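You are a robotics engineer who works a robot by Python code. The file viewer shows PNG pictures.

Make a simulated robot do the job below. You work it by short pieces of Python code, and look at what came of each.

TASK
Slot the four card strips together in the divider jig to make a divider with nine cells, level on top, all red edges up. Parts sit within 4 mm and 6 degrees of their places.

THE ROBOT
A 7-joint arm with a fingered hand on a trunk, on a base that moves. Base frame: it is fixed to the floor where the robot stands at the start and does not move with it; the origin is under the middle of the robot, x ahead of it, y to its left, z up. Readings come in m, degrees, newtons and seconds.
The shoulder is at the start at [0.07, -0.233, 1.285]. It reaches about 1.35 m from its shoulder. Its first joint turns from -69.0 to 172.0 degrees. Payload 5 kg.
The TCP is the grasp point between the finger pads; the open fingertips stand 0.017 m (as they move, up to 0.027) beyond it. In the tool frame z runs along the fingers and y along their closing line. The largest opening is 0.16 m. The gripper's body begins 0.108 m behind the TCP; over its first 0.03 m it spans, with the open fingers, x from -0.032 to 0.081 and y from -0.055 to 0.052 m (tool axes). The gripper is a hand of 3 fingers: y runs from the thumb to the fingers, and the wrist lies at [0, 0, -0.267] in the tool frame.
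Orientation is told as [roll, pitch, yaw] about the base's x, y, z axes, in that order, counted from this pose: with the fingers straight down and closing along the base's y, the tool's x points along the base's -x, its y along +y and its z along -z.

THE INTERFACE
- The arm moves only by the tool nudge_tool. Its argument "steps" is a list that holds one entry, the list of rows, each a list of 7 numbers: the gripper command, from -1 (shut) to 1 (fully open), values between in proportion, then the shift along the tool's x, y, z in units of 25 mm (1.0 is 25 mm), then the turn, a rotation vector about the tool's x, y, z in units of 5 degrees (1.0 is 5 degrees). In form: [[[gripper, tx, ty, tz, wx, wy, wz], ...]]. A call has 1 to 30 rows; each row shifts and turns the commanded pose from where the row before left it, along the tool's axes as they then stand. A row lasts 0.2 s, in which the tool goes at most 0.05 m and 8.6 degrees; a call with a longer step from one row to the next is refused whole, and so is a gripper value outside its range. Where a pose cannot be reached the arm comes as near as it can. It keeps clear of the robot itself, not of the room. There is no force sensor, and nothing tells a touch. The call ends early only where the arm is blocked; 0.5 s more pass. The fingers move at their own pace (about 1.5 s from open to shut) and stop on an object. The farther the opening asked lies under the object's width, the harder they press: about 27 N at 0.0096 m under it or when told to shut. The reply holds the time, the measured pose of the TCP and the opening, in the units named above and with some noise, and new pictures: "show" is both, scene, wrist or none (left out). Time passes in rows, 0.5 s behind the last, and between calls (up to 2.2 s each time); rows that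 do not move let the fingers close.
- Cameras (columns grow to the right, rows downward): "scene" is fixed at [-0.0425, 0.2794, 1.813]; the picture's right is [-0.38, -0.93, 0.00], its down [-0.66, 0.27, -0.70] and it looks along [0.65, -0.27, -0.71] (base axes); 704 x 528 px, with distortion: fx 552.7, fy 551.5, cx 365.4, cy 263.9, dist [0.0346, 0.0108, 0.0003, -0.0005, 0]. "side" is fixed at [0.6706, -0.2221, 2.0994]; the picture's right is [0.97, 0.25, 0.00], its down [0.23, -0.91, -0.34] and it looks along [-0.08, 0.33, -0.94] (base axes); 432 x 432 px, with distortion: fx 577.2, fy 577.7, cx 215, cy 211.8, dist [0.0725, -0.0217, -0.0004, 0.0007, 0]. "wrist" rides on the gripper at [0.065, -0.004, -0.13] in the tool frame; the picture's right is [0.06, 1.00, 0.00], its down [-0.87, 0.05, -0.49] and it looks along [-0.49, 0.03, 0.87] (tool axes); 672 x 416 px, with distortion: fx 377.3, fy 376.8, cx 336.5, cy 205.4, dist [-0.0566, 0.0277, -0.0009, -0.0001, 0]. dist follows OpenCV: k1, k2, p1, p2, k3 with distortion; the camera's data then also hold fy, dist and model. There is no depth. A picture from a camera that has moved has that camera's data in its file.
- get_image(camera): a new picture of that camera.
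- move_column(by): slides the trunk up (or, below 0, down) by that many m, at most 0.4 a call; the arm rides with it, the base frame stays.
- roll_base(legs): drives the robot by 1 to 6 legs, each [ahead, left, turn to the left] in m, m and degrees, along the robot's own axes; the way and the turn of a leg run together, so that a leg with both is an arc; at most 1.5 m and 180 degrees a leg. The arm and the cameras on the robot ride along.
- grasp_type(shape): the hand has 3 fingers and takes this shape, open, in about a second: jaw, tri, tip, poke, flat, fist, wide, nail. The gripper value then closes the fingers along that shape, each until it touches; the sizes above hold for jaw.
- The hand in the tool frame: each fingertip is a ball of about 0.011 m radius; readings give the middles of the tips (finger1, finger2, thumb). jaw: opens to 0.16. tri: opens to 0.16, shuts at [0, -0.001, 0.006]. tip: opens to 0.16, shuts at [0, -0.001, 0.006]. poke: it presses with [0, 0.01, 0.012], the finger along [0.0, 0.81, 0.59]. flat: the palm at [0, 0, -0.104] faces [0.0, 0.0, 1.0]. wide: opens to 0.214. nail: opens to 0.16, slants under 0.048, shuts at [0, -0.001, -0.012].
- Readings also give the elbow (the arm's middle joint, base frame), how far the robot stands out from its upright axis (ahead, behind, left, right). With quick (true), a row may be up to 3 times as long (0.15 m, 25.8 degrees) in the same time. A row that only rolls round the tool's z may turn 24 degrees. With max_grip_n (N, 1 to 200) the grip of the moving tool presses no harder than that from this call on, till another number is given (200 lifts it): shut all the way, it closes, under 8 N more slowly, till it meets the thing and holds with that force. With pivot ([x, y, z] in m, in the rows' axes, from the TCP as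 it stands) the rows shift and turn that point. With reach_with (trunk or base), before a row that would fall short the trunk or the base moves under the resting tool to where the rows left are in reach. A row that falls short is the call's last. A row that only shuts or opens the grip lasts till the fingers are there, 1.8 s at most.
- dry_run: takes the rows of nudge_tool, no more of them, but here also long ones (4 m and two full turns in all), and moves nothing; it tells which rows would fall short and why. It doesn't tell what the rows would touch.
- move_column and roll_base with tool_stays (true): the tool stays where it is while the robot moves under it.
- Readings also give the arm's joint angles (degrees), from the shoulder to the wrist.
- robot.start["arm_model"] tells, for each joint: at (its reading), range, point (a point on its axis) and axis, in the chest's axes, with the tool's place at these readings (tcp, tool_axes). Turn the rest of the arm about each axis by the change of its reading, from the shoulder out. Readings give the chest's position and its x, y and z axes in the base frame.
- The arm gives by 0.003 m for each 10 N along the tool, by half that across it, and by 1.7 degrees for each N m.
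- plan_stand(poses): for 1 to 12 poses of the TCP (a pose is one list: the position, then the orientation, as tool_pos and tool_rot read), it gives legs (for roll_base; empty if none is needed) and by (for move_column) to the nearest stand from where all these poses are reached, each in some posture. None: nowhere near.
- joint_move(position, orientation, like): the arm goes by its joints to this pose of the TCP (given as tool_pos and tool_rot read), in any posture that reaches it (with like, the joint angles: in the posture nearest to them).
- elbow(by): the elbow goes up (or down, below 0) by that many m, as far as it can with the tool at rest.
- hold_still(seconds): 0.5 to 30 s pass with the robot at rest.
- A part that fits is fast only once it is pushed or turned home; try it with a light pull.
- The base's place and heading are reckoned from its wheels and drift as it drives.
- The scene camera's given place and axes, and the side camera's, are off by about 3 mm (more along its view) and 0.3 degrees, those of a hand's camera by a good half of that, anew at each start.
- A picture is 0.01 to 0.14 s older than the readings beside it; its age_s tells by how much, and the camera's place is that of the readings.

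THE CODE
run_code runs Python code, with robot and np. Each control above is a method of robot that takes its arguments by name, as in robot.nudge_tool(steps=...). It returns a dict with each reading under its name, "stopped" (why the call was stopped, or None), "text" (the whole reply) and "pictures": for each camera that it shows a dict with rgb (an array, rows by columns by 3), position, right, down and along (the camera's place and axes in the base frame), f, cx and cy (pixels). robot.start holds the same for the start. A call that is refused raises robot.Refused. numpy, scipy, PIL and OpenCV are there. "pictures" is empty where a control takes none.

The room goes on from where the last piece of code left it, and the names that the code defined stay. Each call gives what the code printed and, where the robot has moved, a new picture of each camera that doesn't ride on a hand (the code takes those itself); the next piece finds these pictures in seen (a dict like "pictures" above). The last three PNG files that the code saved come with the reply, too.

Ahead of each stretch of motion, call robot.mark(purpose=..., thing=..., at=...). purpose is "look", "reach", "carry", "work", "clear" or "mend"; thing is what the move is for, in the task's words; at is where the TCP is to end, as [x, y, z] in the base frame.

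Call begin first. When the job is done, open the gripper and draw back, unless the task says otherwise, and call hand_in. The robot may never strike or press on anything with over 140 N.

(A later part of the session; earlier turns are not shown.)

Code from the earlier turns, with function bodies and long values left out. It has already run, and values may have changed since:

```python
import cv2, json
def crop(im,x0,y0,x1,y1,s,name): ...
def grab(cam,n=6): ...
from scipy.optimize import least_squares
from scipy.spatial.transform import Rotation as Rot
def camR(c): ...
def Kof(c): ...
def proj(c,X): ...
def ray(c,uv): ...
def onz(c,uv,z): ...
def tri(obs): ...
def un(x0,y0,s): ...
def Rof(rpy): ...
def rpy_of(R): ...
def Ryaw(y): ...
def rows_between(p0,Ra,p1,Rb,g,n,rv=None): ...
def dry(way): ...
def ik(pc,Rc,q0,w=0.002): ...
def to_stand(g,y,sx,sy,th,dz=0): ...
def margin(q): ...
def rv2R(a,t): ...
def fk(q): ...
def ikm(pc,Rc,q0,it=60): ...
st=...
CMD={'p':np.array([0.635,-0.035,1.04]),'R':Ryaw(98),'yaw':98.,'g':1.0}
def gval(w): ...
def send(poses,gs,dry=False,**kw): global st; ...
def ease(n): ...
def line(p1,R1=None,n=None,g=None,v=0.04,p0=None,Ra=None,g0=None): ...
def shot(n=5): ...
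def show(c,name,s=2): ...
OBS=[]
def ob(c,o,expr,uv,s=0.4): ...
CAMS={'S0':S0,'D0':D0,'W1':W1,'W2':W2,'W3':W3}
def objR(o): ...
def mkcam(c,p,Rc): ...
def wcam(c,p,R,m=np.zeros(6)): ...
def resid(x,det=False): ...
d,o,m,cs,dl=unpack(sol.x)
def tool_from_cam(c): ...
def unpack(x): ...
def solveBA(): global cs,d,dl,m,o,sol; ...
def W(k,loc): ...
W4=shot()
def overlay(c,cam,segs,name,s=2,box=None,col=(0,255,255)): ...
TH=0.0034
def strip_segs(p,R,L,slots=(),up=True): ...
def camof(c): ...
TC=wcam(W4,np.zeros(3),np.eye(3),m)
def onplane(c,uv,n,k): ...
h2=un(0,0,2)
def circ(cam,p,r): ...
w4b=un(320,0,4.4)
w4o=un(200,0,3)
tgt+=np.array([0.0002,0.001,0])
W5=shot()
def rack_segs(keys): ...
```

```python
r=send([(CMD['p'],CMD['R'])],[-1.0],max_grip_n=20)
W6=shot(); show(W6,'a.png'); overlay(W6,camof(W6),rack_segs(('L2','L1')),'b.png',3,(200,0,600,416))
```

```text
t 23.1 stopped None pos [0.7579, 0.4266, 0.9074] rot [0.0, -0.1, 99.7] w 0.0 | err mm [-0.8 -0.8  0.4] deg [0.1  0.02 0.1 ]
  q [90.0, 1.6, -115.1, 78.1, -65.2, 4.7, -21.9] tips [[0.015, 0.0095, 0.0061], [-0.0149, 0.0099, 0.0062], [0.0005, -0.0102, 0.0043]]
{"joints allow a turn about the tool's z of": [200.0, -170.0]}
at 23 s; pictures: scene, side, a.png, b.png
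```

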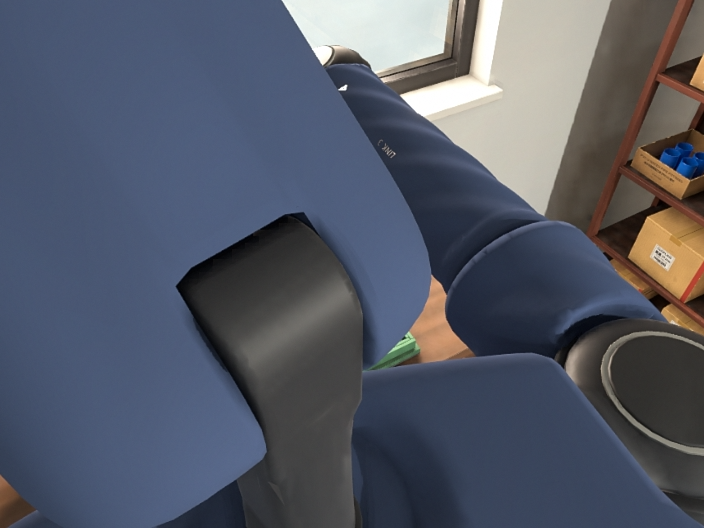

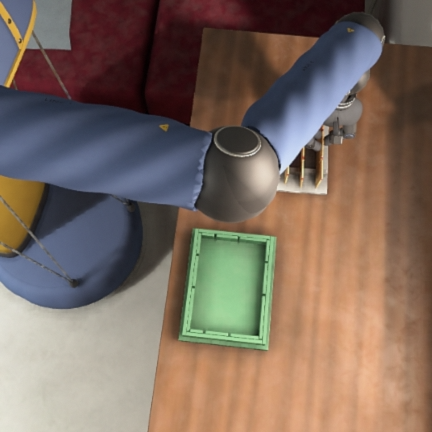

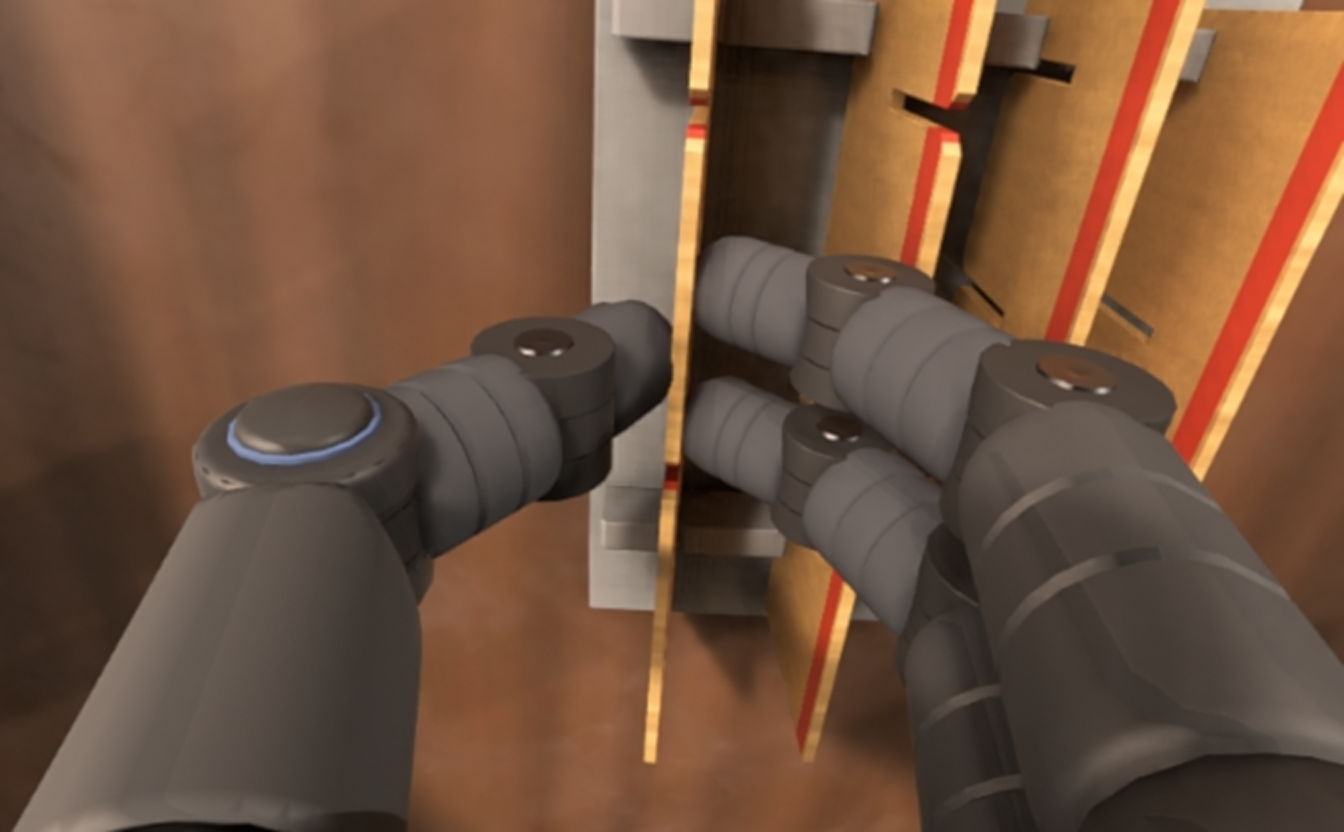

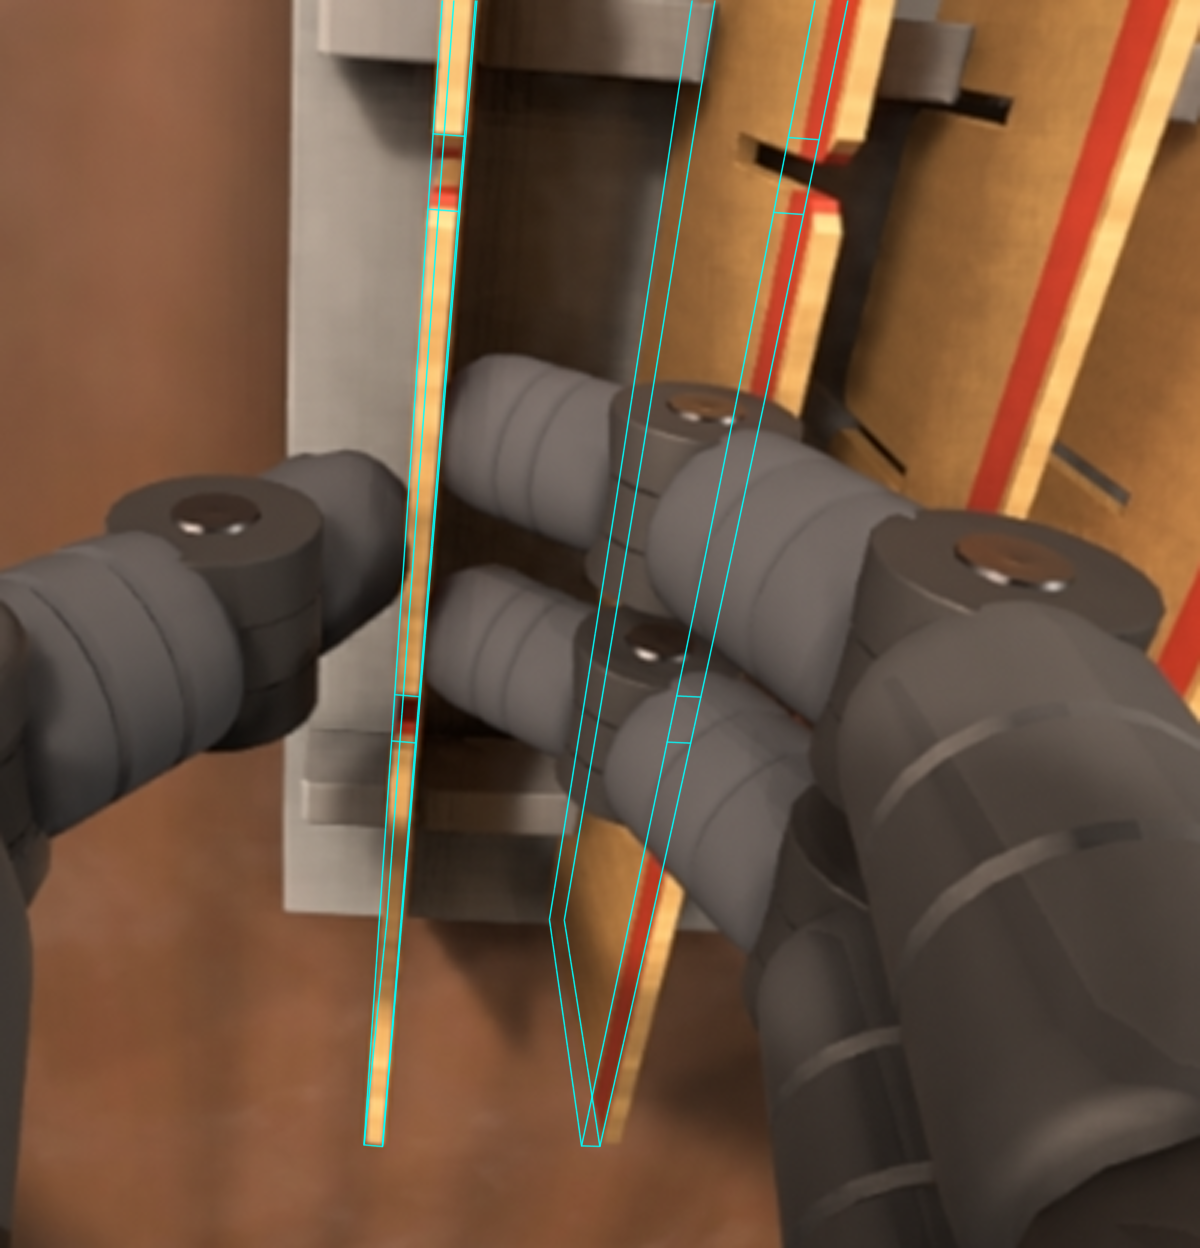

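```python
def JW(u_,v_,z=0): return o['J'][:3]+objR(o['J'])@np.array([u_,v_,z])
robot.mark(purpose="carry",thing="long card strip",at=JW(d['u2'],0.012,0.037).tolist())
p0=CMD['p'].copy()
poses=[(p0+[0.0003*min(k,3),0,z],CMD['R']) for k,z in enumerate((0.005,0.013,0.025,0.045,0.068,0.085))]
r=send(poses,[-1]*len(poses))
W7=shot(); show(W7,'a.png')
```

```text
t 24.8 stopped None pos [0.7584, 0.4268, 0.9932] rot [-0.1, -0.2, 99.6] w 0.0 | err mm [-1.2 -0.6  1.2] deg [ 0.21 -0.07 -0.  ]
  q [95.2, 3.2, -111.4, 82.1, -69.6, 7.6, -20.2] tips [[0.015, 0.0095, 0.0061], [-0.0149, 0.0099, 0.0062], [-0.0004, -0.01, 0.004]]
{"joints allow a turn about the tool's z of": [190.0, -170.0]}
at 25 s; pictures: scene, side, a.png
```

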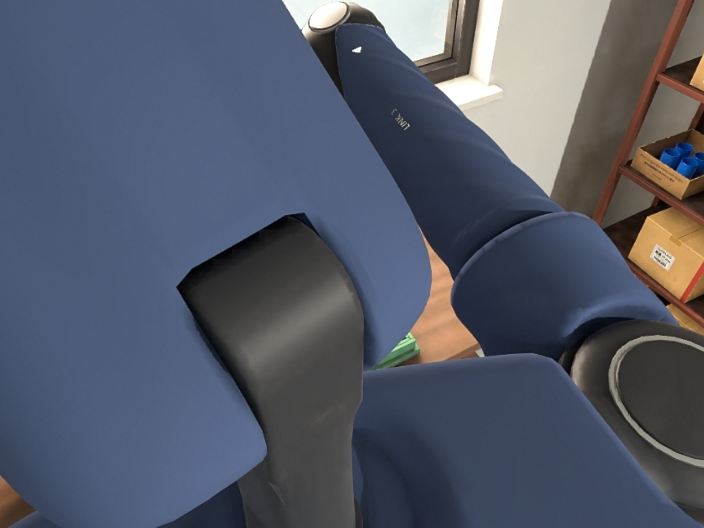

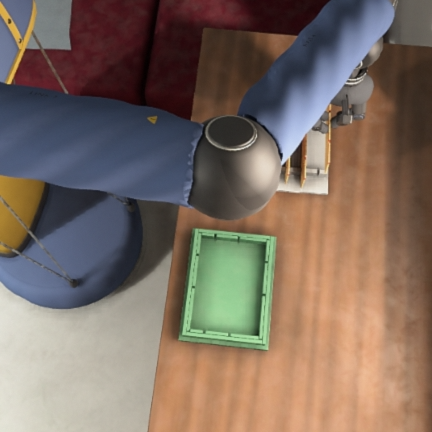

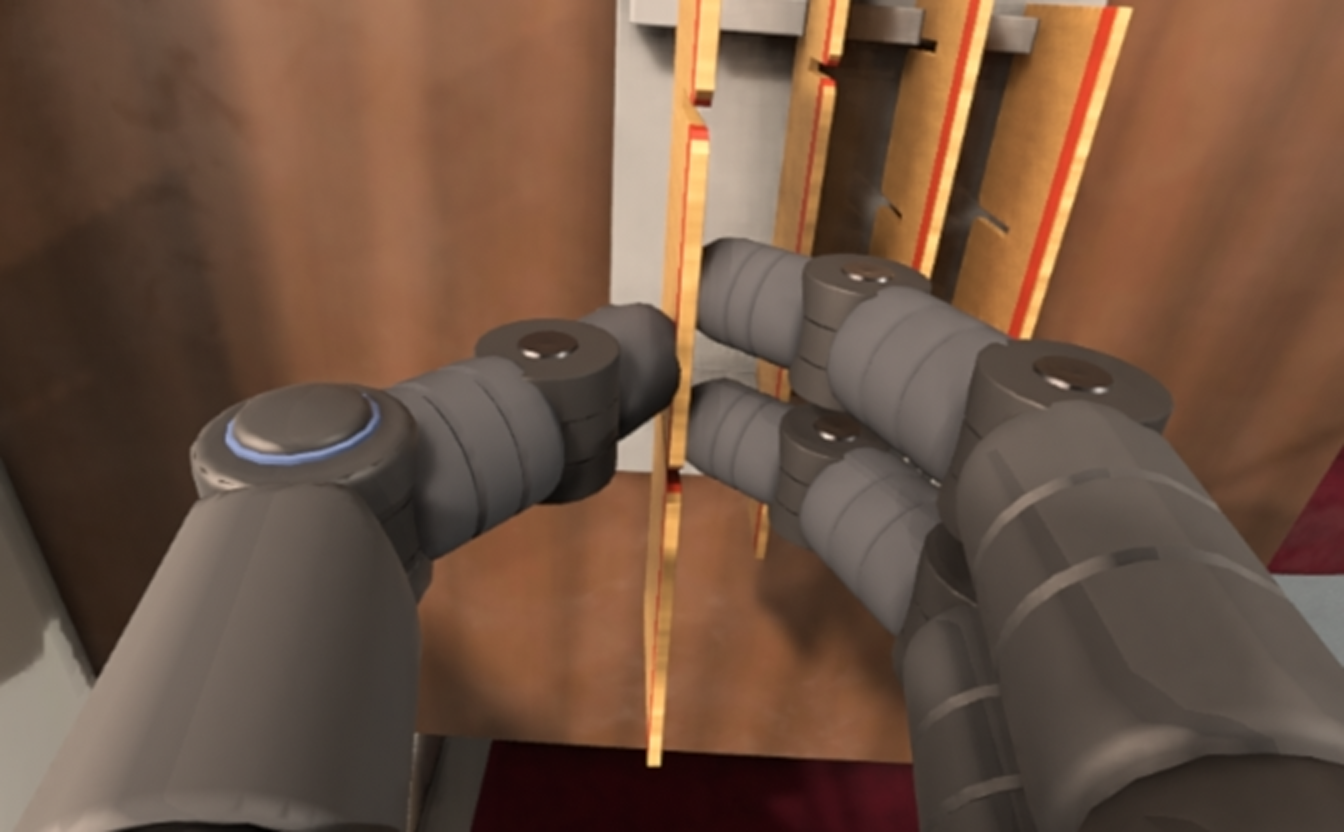

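```python
from scipy.ndimage import map_coordinates, gaussian_filter
def edge_meas(img,cam,A,B,rng=2.5,step=2.0,mask=None,sign=None,chan=None,thr=4):
    """sample the 3D segment A-B, look across it for the strongest edge; returns t, pixel, normal, strength"""
    A=np.array(A);B=np.array(B); ts=np.linspace(0,1,200); X=A+np.outer(ts,B-A)
    v=X-cam['position']; ok=(v@cam['along'])>0.6*np.linalg.norm(v,axis=1)
    if ok.sum()<3: return []
    ts=ts[ok]; uv=proj(cam,X[ok]); s=np.r_[0,np.cumsum(np.linalg.norm(np.diff(uv,axis=0),axis=1))]
    n=max(1,int(s[-1]/step)); tt=np.interp((np.arange(n)+.5)/n*s[-1],s,ts)
    P=proj(cam,A+np.outer(tt,B-A)); P2=proj(cam,A+np.outer(tt+1e-3,B-A)); T_=(P2-P); T_/=np.linalg.norm(T_,axis=1)[:,None]; N=np.c_[-T_[:,1],T_[:,0]]
    off=np.arange(-rng-.5,rng+.51,0.125); out=[]
    for t,p,nn,ta in zip(tt,P,N,T_):
        if not(3<p[0]<img.shape[1]-4 and 2<p[1]<img.shape[0]-3): continue
        if mask is not None and mask[int(round(p[1])),int(round(p[0]))]: continue
        pr=0
        for e in(-.7,0,.7):
            q=p+np.outer(off,nn)+e*ta; pr=pr+np.stack([map_coordinates(img[...,k],[q[:,1],q[:,0]],order=3,prefilter=False,mode='nearest') for k in range(3)],1)/3
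        g=pr[8:]-pr[:-8]; oc=off[4:-4]
        gm=np.linalg.norm(g,axis=1) if chan is None else np.abs(g@np.array(chan,float))
        i=np.argmax(gm)
        if i==0 or i==len(gm)-1 or gm[i]<thr: continue
        de=(gm[i-1]-gm[i+1])/(2*(gm[i-1]-2*gm[i]+gm[i+1])+1e-9)
        out.append((t,p+nn*(oc[i]+de*.125),nn,gm[i]))
    return out
def finger_mask(c,dil=3):
    im=c['f32']; mx=im.max(2); mn=im.min(2); mk=((mx-mn)<0.2*mx+3)&(mx<175)
    mk=cv2.morphologyEx(mk.astype(np.uint8),cv2.MORPH_OPEN,np.ones((7,7),np.uint8))
    return cv2.dilate(mk,np.ones((2*dil+1,2*dil+1),np.uint8))>0
# strip in hand: local frame as in the rack; HB maps it into the tool frame at yaw = strip yaw + 90
HB=Ryaw(90).T
def hand_pose(h,flip=False):
    B=Ryaw(-90).T if flip else HB
    return np.array(h[:3]),Rot.from_euler('ZYX',[h[5],h[4],h[3]],degrees=True).as_matrix()@B
p6,R6=tool_from_cam(W6); print('from the rack:',R6.T@(o['L2'][:3]-p6), Rot.from_matrix(R6.T@objR(o['L2'])@HB.T).as_euler('ZYX',degrees=True))
TC=wcam(W7,np.zeros(3),np.eye(3),m)
h=[-0.0118,0.0006,-0.0005,5,0,0]
overlay(W7,TC,strip_segs(*hand_pose(h),d['LL'],(d['sA'],d['sB'])),'a.png',6,(280,0,420,200))
overlay(W7,TC,strip_segs(*hand_pose(h),d['LL'],(d['sA'],d['sB'])),'b.png',6,(280,200,420,400))
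crop(W7['rgb'],300,0,400,130,9,'c.png')
```

```text
from the rack: [-0.0117  0.0003 -0.0005] [ 0.1519  0.0743 -3.0755]
at 25 s; pictures: a.png, b.png, c.png
```

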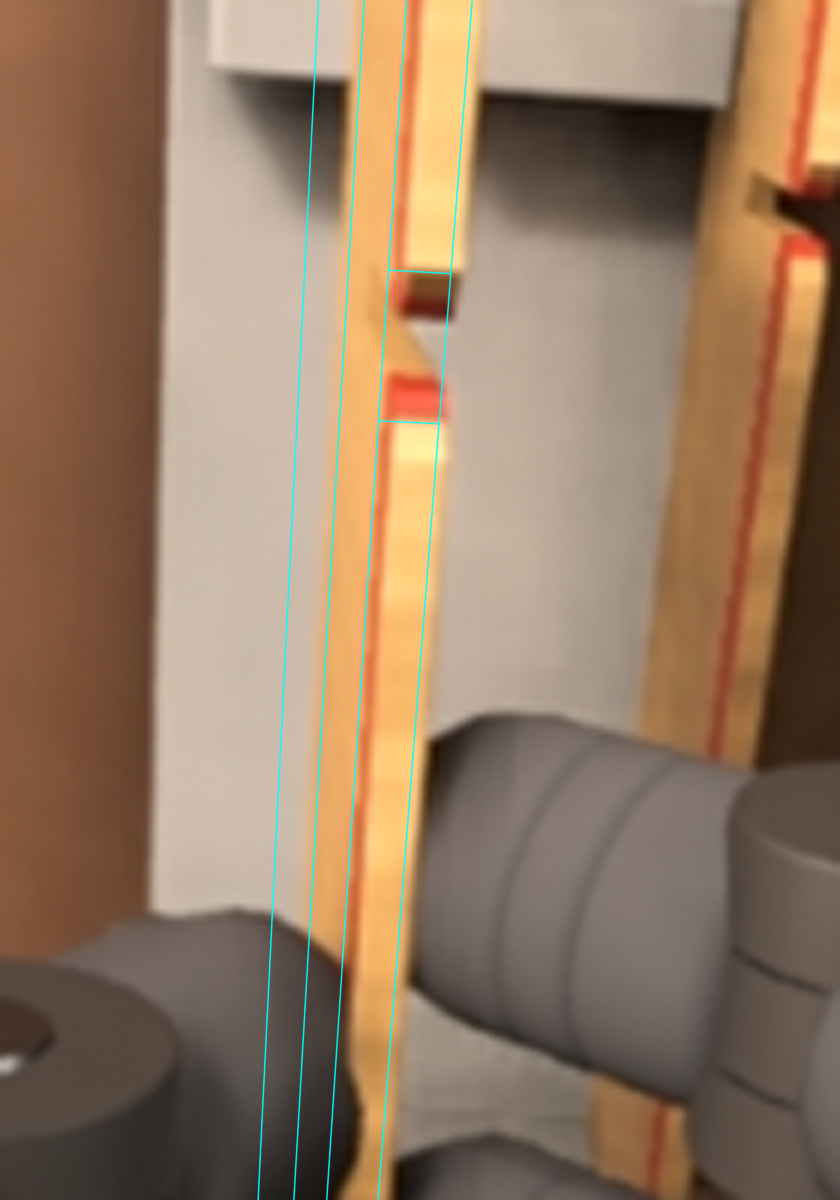

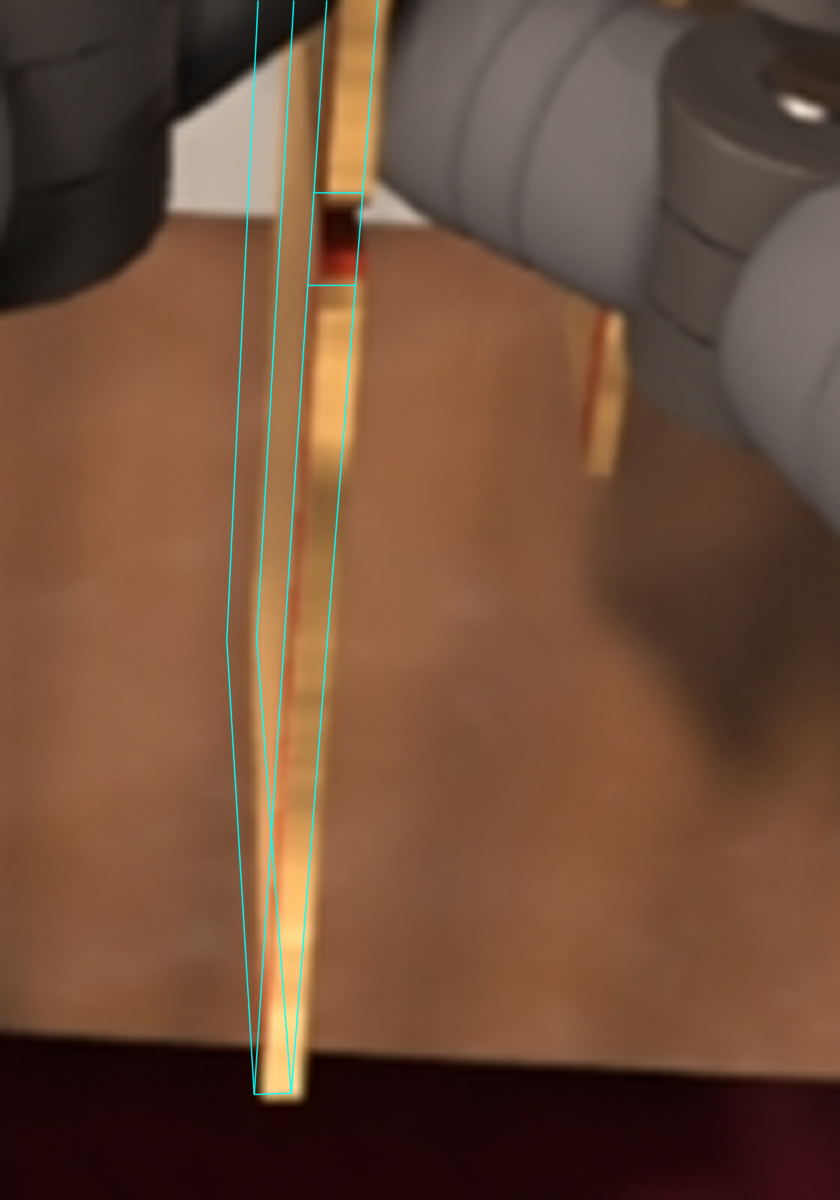

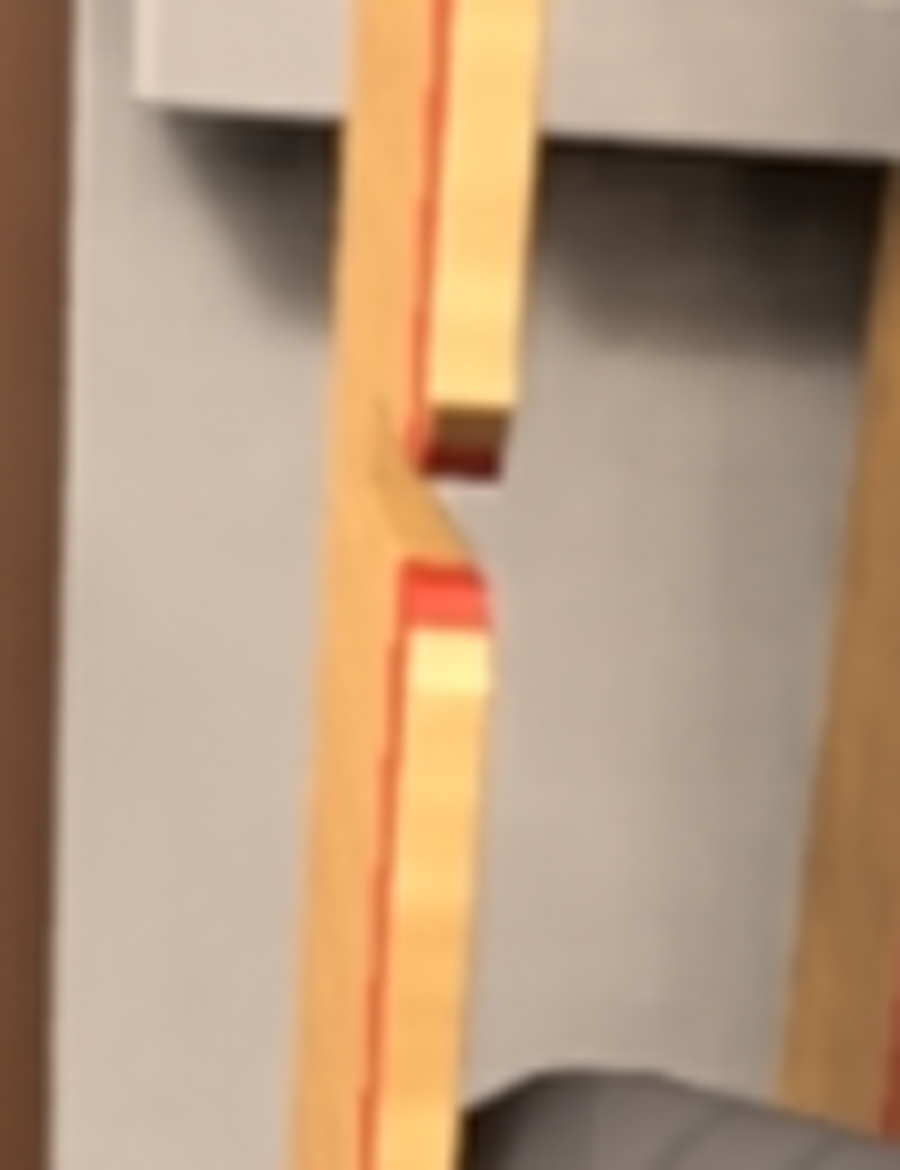

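```python
TH=0.0032; SW=0.0046
def held_edges(L,slots,flip,side,th,up=True):
    """edges in the strip's own frame; far end = local +y (or -y if flip); side = +1/-1: the local x side that the camera sees"""
    H=d['H']; t=th/2; f=-1 if flip else 1; E=[]
    cuts=[-L/2]+[x for s in sorted(slots) for x in(s-SW-.002,s+SW+.002)]+[L/2] if up else [-L/2,L/2]
    for a,b in zip(cuts[::2],cuts[1::2]):
        E+=[('topsil',(-side*t,a,0),(-side*t,b,0),1),('topred',(side*t,a,-.001),(side*t,b,-.001),1.5)]
    cuts=[-L/2,L/2] if up else [-L/2]+[x for s in sorted(slots) for x in(s-SW-.002,s+SW+.002)]+[L/2]
    for a,b in zip(cuts[::2],cuts[1::2]): E+=[('bot',(side*t,a,-H),(side*t,b,-H),1)]
    E+=[('endv',(side*t,f*L/2,-H),(side*t,f*L/2,-0.02),1),('end',(-t*.6,f*L/2,0),(t*.6,f*L/2,0),0.25)]
    if up: E+=[('mouth%d'%i,(-t*.6,s-f*SW,0),(t*.6,s-f*SW,0),0.3) for i,s in enumerate(slots)]
    return E
def fit_held(c,h0,L,slots,flip=False,up=True,sig=(.0007,.002,.0007,4,.5,1),prior=None,rngs=(4,2,1.5),verbose=True):
    cam=wcam(c,np.zeros(3),np.eye(3),m); h=np.r_[h0,TH]; prior=np.array(h0 if prior is None else prior,float); mk=finger_mask(c,2)
    for rng in rngs:
        p,R=hand_pose(h,flip); side=np.sign((R.T@(cam['position']-p))[0]); M=[]
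        for i,(nm,a,b,s) in enumerate(held_edges(L,slots,flip,side,h[6],up)):
            ch_={'topred':(0,1,0),'bot':(1,0,-1),'endv':(1,0,-1)}.get(nm,(1,0,-.5))
            for t,q,nn,g in edge_meas(c['f32'],cam,p+R@np.array(a),p+R@np.array(b),min(rng,2) if nm=='topred' else rng,step=3 if s>=1 else 1.5,mask=None if s<1 else (mk&FZ),chan=ch_,thr=8): M.append((i,t,q,nn,s,nm))
        def f(x,raw=False):
            p,R=hand_pose(x,flip); E=held_edges(L,slots,flip,side,x[6],up)
            X=np.array([np.array(E[i][1])*(1-t)+np.array(E[i][2])*t for i,t,*_ in M])@R.T+p
            e=((proj(cam,X)-np.array([a[2] for a in M]))*np.array([a[3] for a in M])).sum(1)
            if raw: return e
            return np.r_[e/np.array([a[4] for a in M])/0.6,(x[:6]-prior)/np.array(sig),(x[6]-TH)/.0003]
        h=least_squares(f,h,loss='soft_l1',f_scale=0.7,x_scale=[.001,.001,.001,1,1,1,.001]).x
    e=f(h,True); nm=np.array([a[5] for a in M])
    if verbose: print('held: xyz mm',(h[:3]*1e3).round(2),'roll,pitch,yaw',h[3:6].round(2),'th',round(h[6]*1e3,2),{str(k):(int((nm==k).sum()),float(np.median(e[nm==k]).round(2)),float(np.std(e[nm==k]).round(2))) for k in np.unique(nm)})
    return h[:6]
FZ=np.zeros((416,672),bool); FZ[105:265,:]=True
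d['sw']=SW; SL=(0.0138,-0.0585)
h=fit_held(W7,[-0.0118,0.0012,-0.0005,3.4,0,0],d['LL'],SL)
overlay(W7,TC,strip_segs(*hand_pose(h),d['LL'],SL),'a.png',6,(280,0,420,200))
overlay(W7,TC,strip_segs(*hand_pose(h),d['LL'],SL),'b.png',6,(280,200,420,400))
```

```text
held: xyz mm [-11.47   1.36  -1.53] roll,pitch,yaw [ 3.13  0.11 -0.04] th 3.0 {'bot': (65, 0.03, 0.19), 'end': (2, -0.0, 0.01), 'endv': (15, 0.02, 0.11), 'mouth0': (2, 0.05, 0.12), 'mouth1': (3, -0.02, 0.04), 'topred': (80, 0.02, 0.42), 'topsil': (88, -0.04, 0.22)}
at 25 s; pictures: a.png, b.png
```

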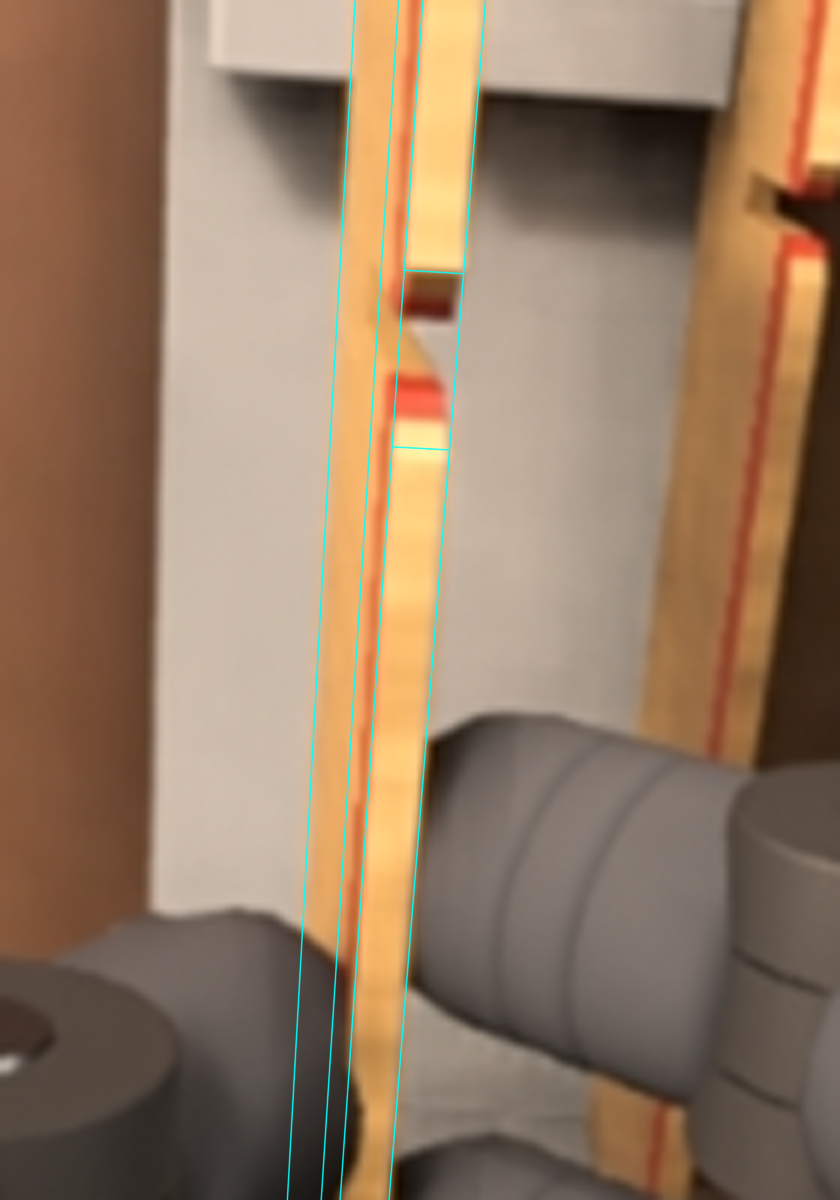

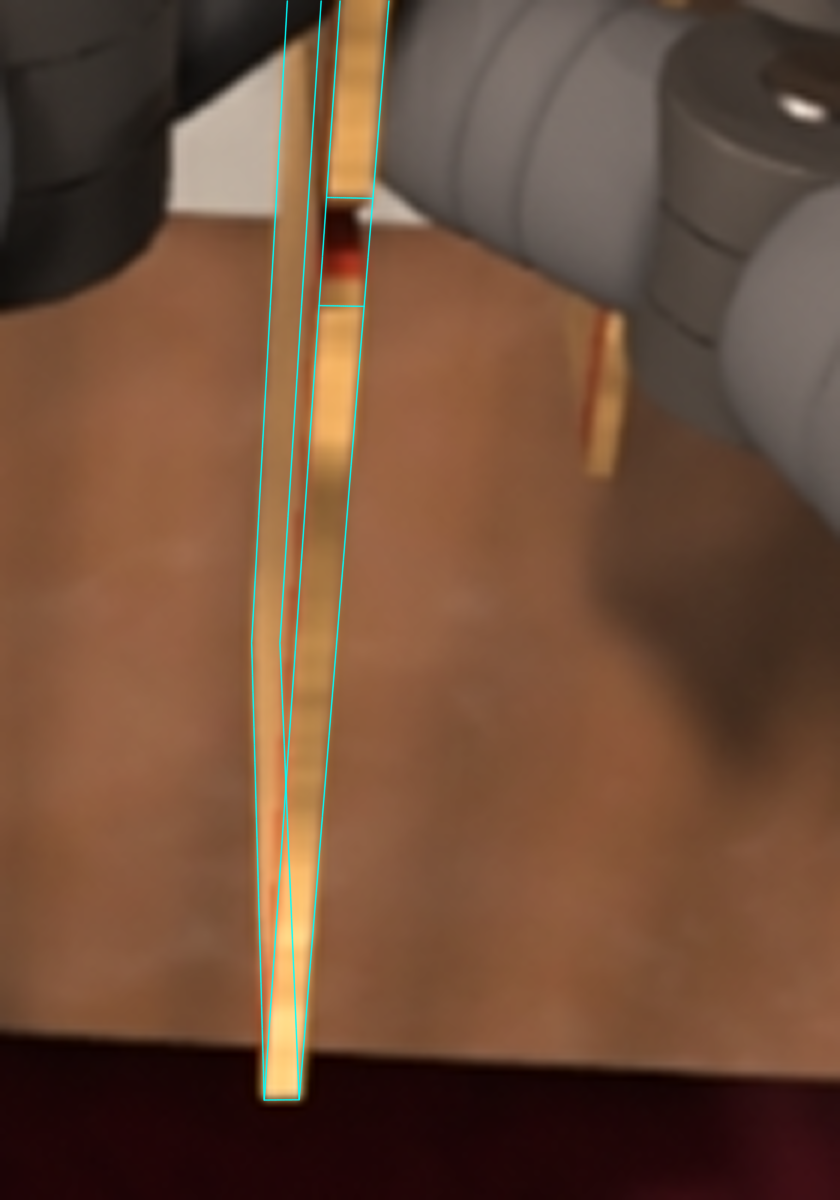

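```python
TH=0.0030
def Rz(a): return Rot.from_euler('z',a,degrees=True).as_matrix()
def tool_for(h,ps,Rs,flip=False):
    p,R=hand_pose(h,flip); Rt=Rs@R.T; return ps-Rt@p,Rt
def swing(p1,R1,dyaw,n,zfun=None,g=None,gs=None):
    """flowing path: dyaw about the vertical, the rest of the turn blended in"""
    p0,Ra=CMD['p'],CMD['R']; rest=Rot.from_matrix((Rz(dyaw)@Ra).T@R1).as_rotvec(); assert np.degrees(np.linalg.norm(rest))<25
    t=np.arange(1,n+1)/n; k=np.minimum(np.minimum(np.arange(1,n+1),np.arange(n,0,-1))/2.5,1); s=np.cumsum(k)/k.sum(); P=[]
    for a in s:
        p=p0+(p1-p0)*a
        if zfun: p[2]=zfun(a,p0[2],p1[2])
        P.append((p,Rz(dyaw*a)@Ra@Rot.from_rotvec(rest*a).as_matrix()))
    return P,(gs if gs is not None else [CMD['g'] if g is None else g]*n)
sm=lambda x:(lambda y:3*y*y-2*y**3)(np.clip(x,0,1))
def seat(u_,v_,lift): return JW(u_,v_,-d['h']+d['H']+lift)
pt,Rt=tool_for(h,seat(d['u2'],0,d['h']+0.012),Rz(o['J'][3]+180)); print(pt,rpy_of(Rt))
P,G=swing(pt,Rt,-181.4,25,zfun=lambda a,z0,z1:z0+(z1-z0)*sm((a-.55)/.45))
print(send(P,G,dry=True)['text'])
r=send(P,G)
W8=shot(); show(W8,'a.png')
```

```text
[0.6377 0.0642 0.9526] [  3.1256  -0.1048 -81.8991]
every row is in reach
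fingertips at the last pose, as now bent (base frame): [[0.646, 0.081, 0.947], [0.65, 0.051, 0.947], [0.628, 0.063, 0.948]]
t 30.2 stopped None pos [0.6376, 0.0637, 0.9518] rot [3.3, 0.1, -81.7] w 0.0 | err mm [-0.1 -0.5 -0.8] deg [ 0.23 -0.14  0.2 ]
  q [87.8, 44.2, -106.1, 115.7, -73.2, -12.2, 152.1] tips [[0.0145, 0.0048, 0.0055], [-0.0142, 0.005, 0.0048], [-0.0001, -0.005, 0.0018]]
{"joints allow a turn about the tool's z of": [20.0, -330.0]}
at 30 s; pictures: scene, side, a.png
```

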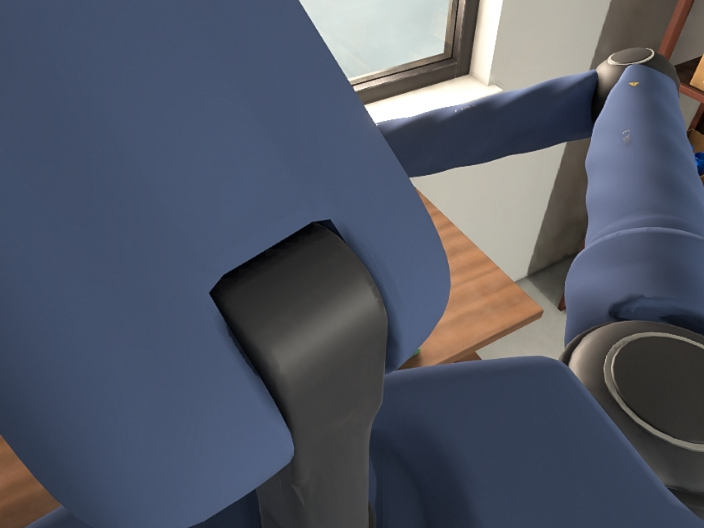

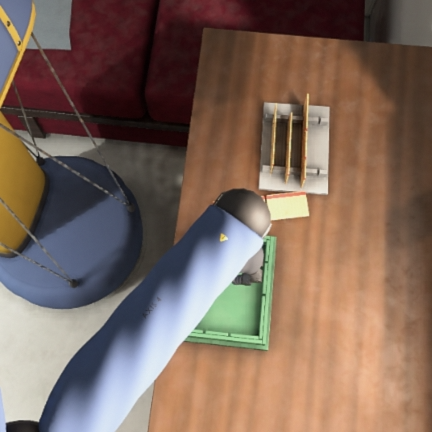

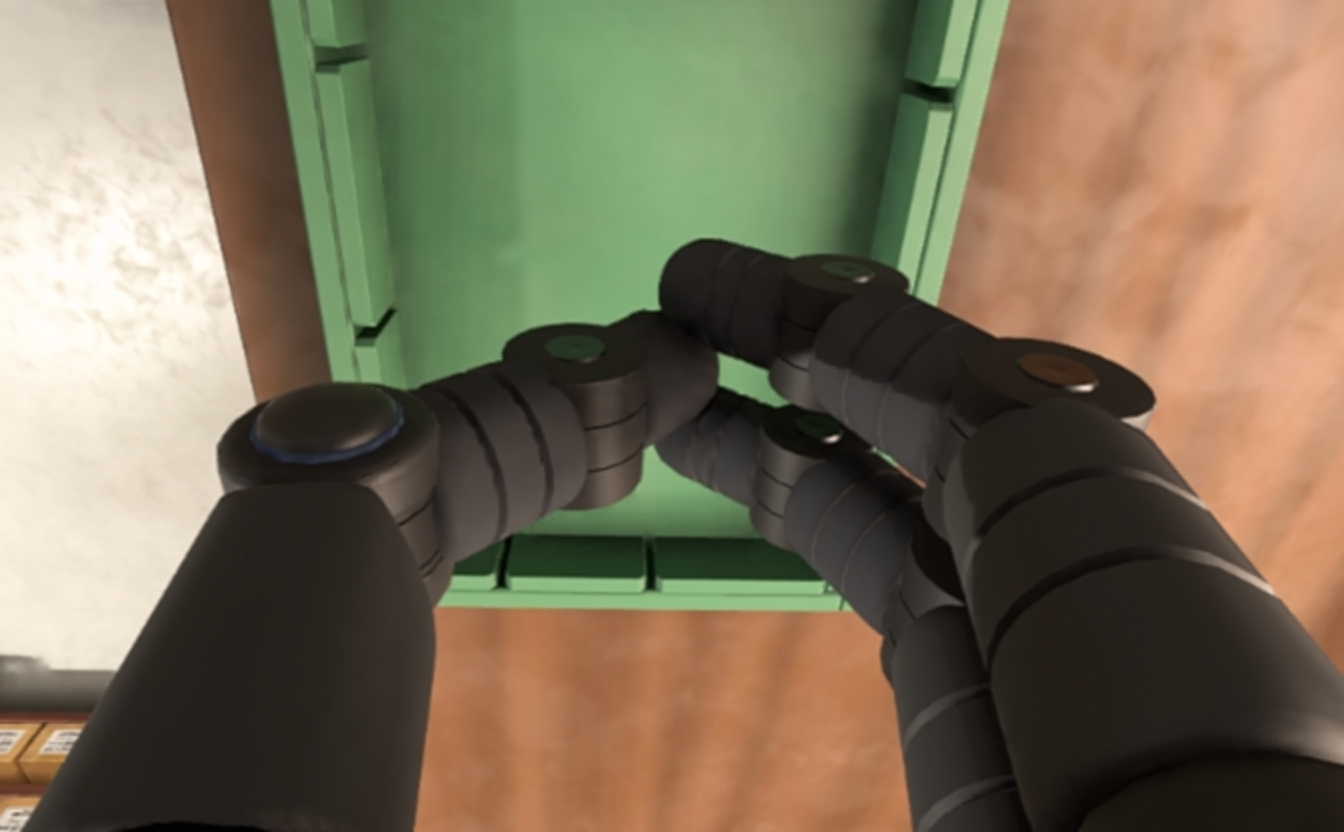

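```python
D1=grab('side',8)
crop(D1['rgb'],220,80,350,260,6,'a.png')
crop(W8['rgb'],130,0,230,200,6,'b.png')
crop(W8['rgb'],210,250,440,315,6,'c.png')
zt=o['J'][2]-d['hb']-0.02
print(onz(cs['D0'],[(308.5,194),(310,216),(270,220),(268,198)],0.842))
```

```text
[[0.7581 0.3139 0.842 ]
 [0.772  0.2613 0.842 ]
 [0.6849 0.229  0.842 ]
 [0.6687 0.2809 0.842 ]]
at 30 s; pictures: a.png, b.png, c.png
```

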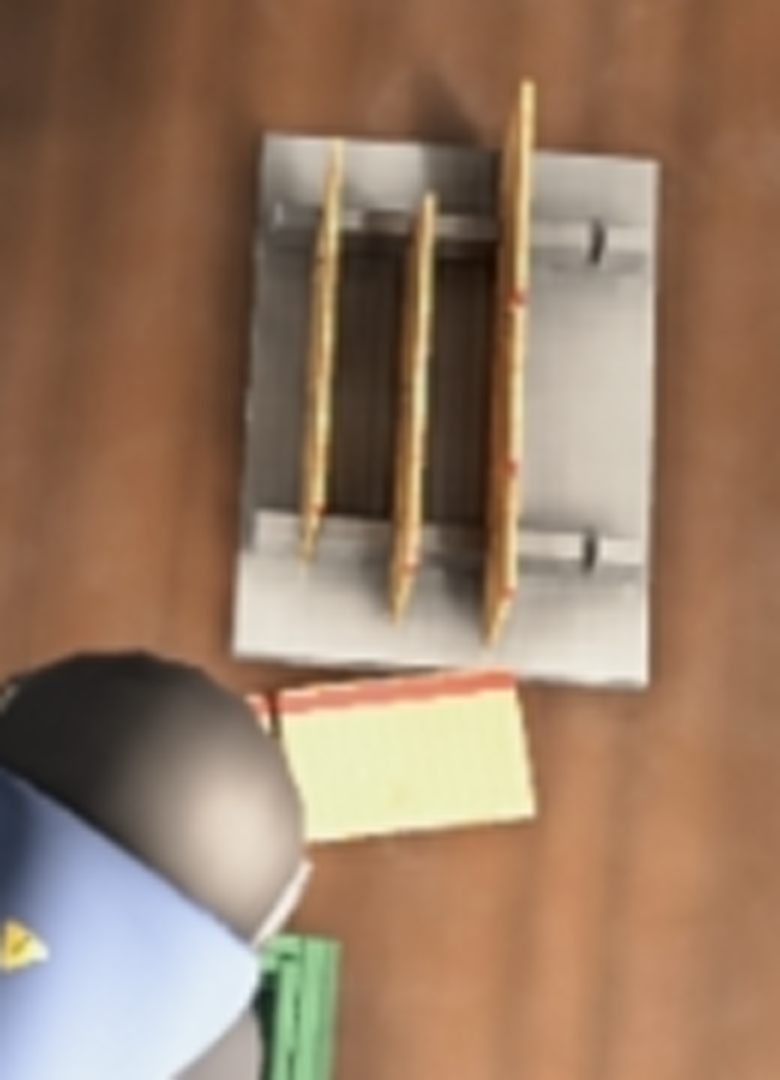

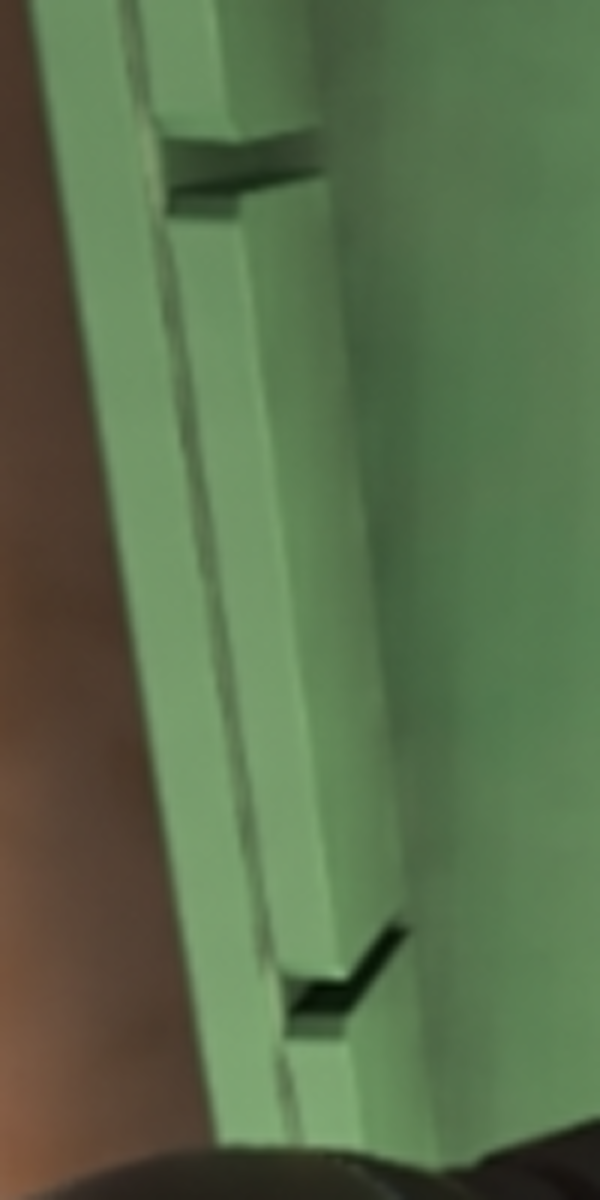

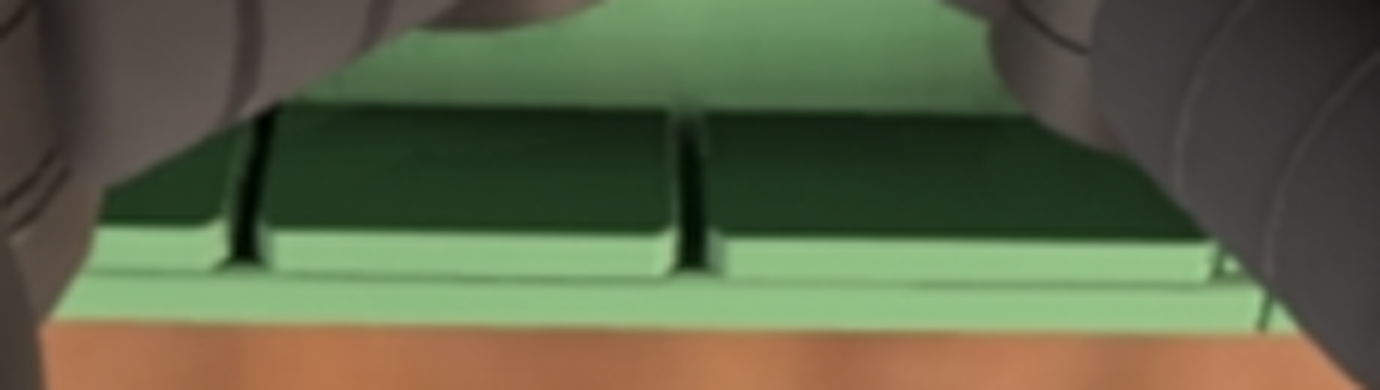

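```python
robot.mark(purpose="reach",thing="long card strip",at=W('L1',(0,-0.015,-0.009)).tolist())
P,G=swing(np.array([0.695,0.31,1.0]),Ryaw(-80),1.8,9,zfun=lambda a,z0,z1:z0+(z1-z0)*sm(a/.6),g=gval(0.07))
r=send(P,G)
W9=shot(); show(W9,'a.png')
```

```text
t 32.5 stopped None pos [0.6951, 0.3104, 1.0001] rot [-0.1, -0.1, -80.1] w 0.0691 | err mm [0.1 0.4 0.1] deg [-0.12  0.08 -0.1 ]
  q [92.7, 16.8, -107.7, 99.2, -73.0, -0.3, 162.1] tips [[0.0153, 0.0445, 0.0066], [-0.0153, 0.0453, 0.0075], [-0.0001, -0.0475, 0.0048]]
{"joints allow a turn about the tool's z of": [10.0, -350.0]}
at 32 s; pictures: scene, side, a.png
```

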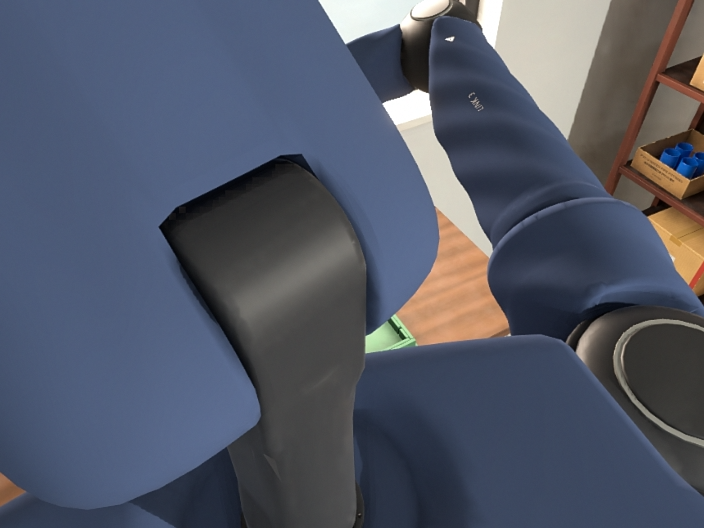

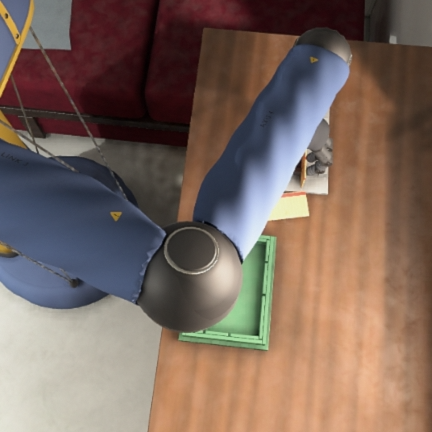

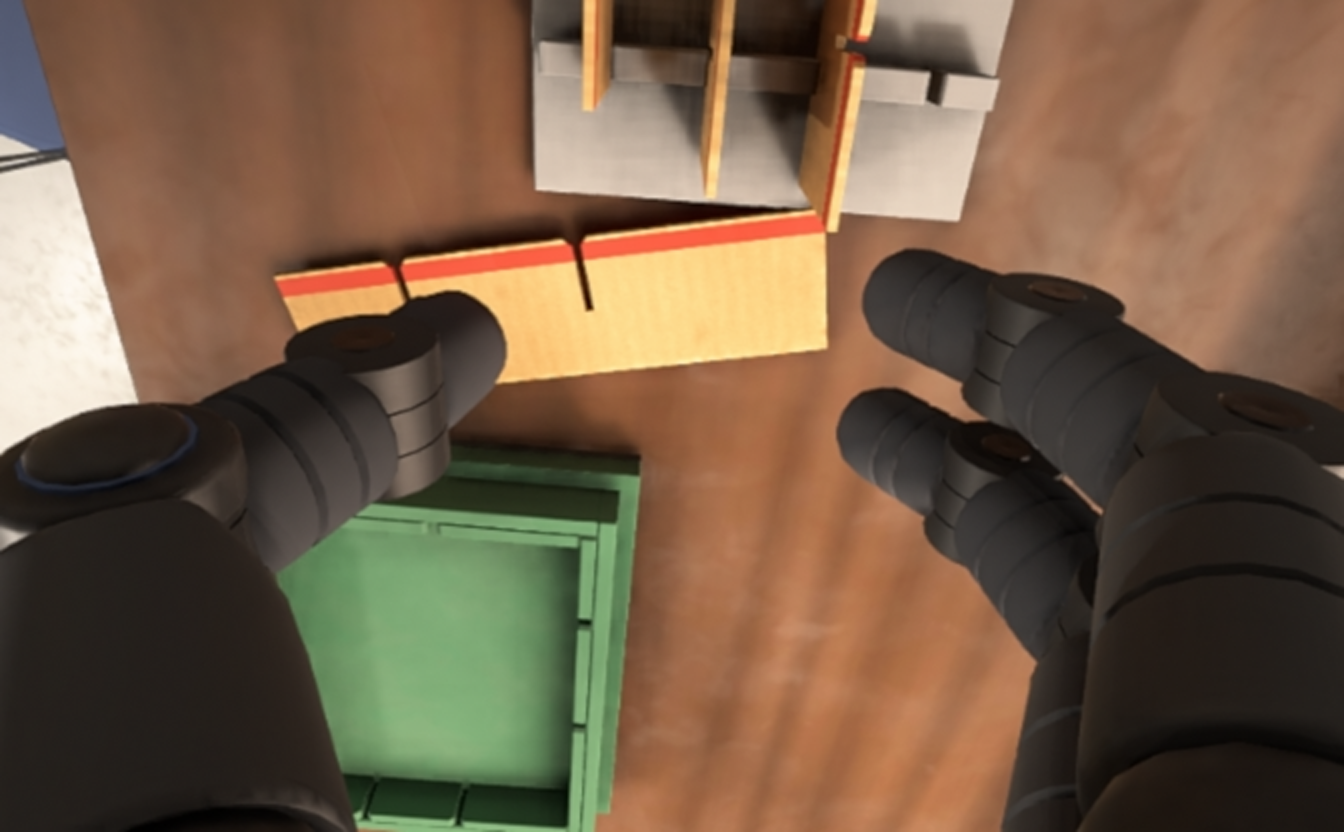

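```python
print(st['text'])
crop(W9['rgb'],125,90,435,205,4.5,'a.png')
crop(W9['rgb'],160,215,340,416,5.5,'b.png')
crop(W9['rgb'],255,0,515,125,5.4,'c.png')
```

```text
t: 32.5
tool_pos: [0.6951, 0.3104, 1.0001]
tool_rot: [-0.1, -0.1, -80.1]
width: 0.0691
shape: jaw
fingertips: [[0.0153, 0.0445, 0.0066], [-0.0153, 0.0453, 0.0075], [-0.0001, -0.0475, 0.0048]]
joint angles: [92.7, 16.8, -107.7, 99.2, -73.0, -0.3, 162.1]
elbow: [0.5946, -0.0828, 1.4883]
joints allow a turn about the tool's z of: [10.0, -350.0]
trunk travel left (down, up): [-0.851, 0.089]
robot x, y, heading: [-0.0243, 0.2767, 0.0]
stands out: [0.805, 0.28, 0.28, 0.446]
chest position: [-0.0152, 0.2736, 1.4735]
chest axes: [[1.0, 0.0016, -0.0051], [-0.0016, 1.0, 0.002], [0.0051, -0.002, 1.0]]
at 32 s; pictures: a.png, b.png, c.png
```

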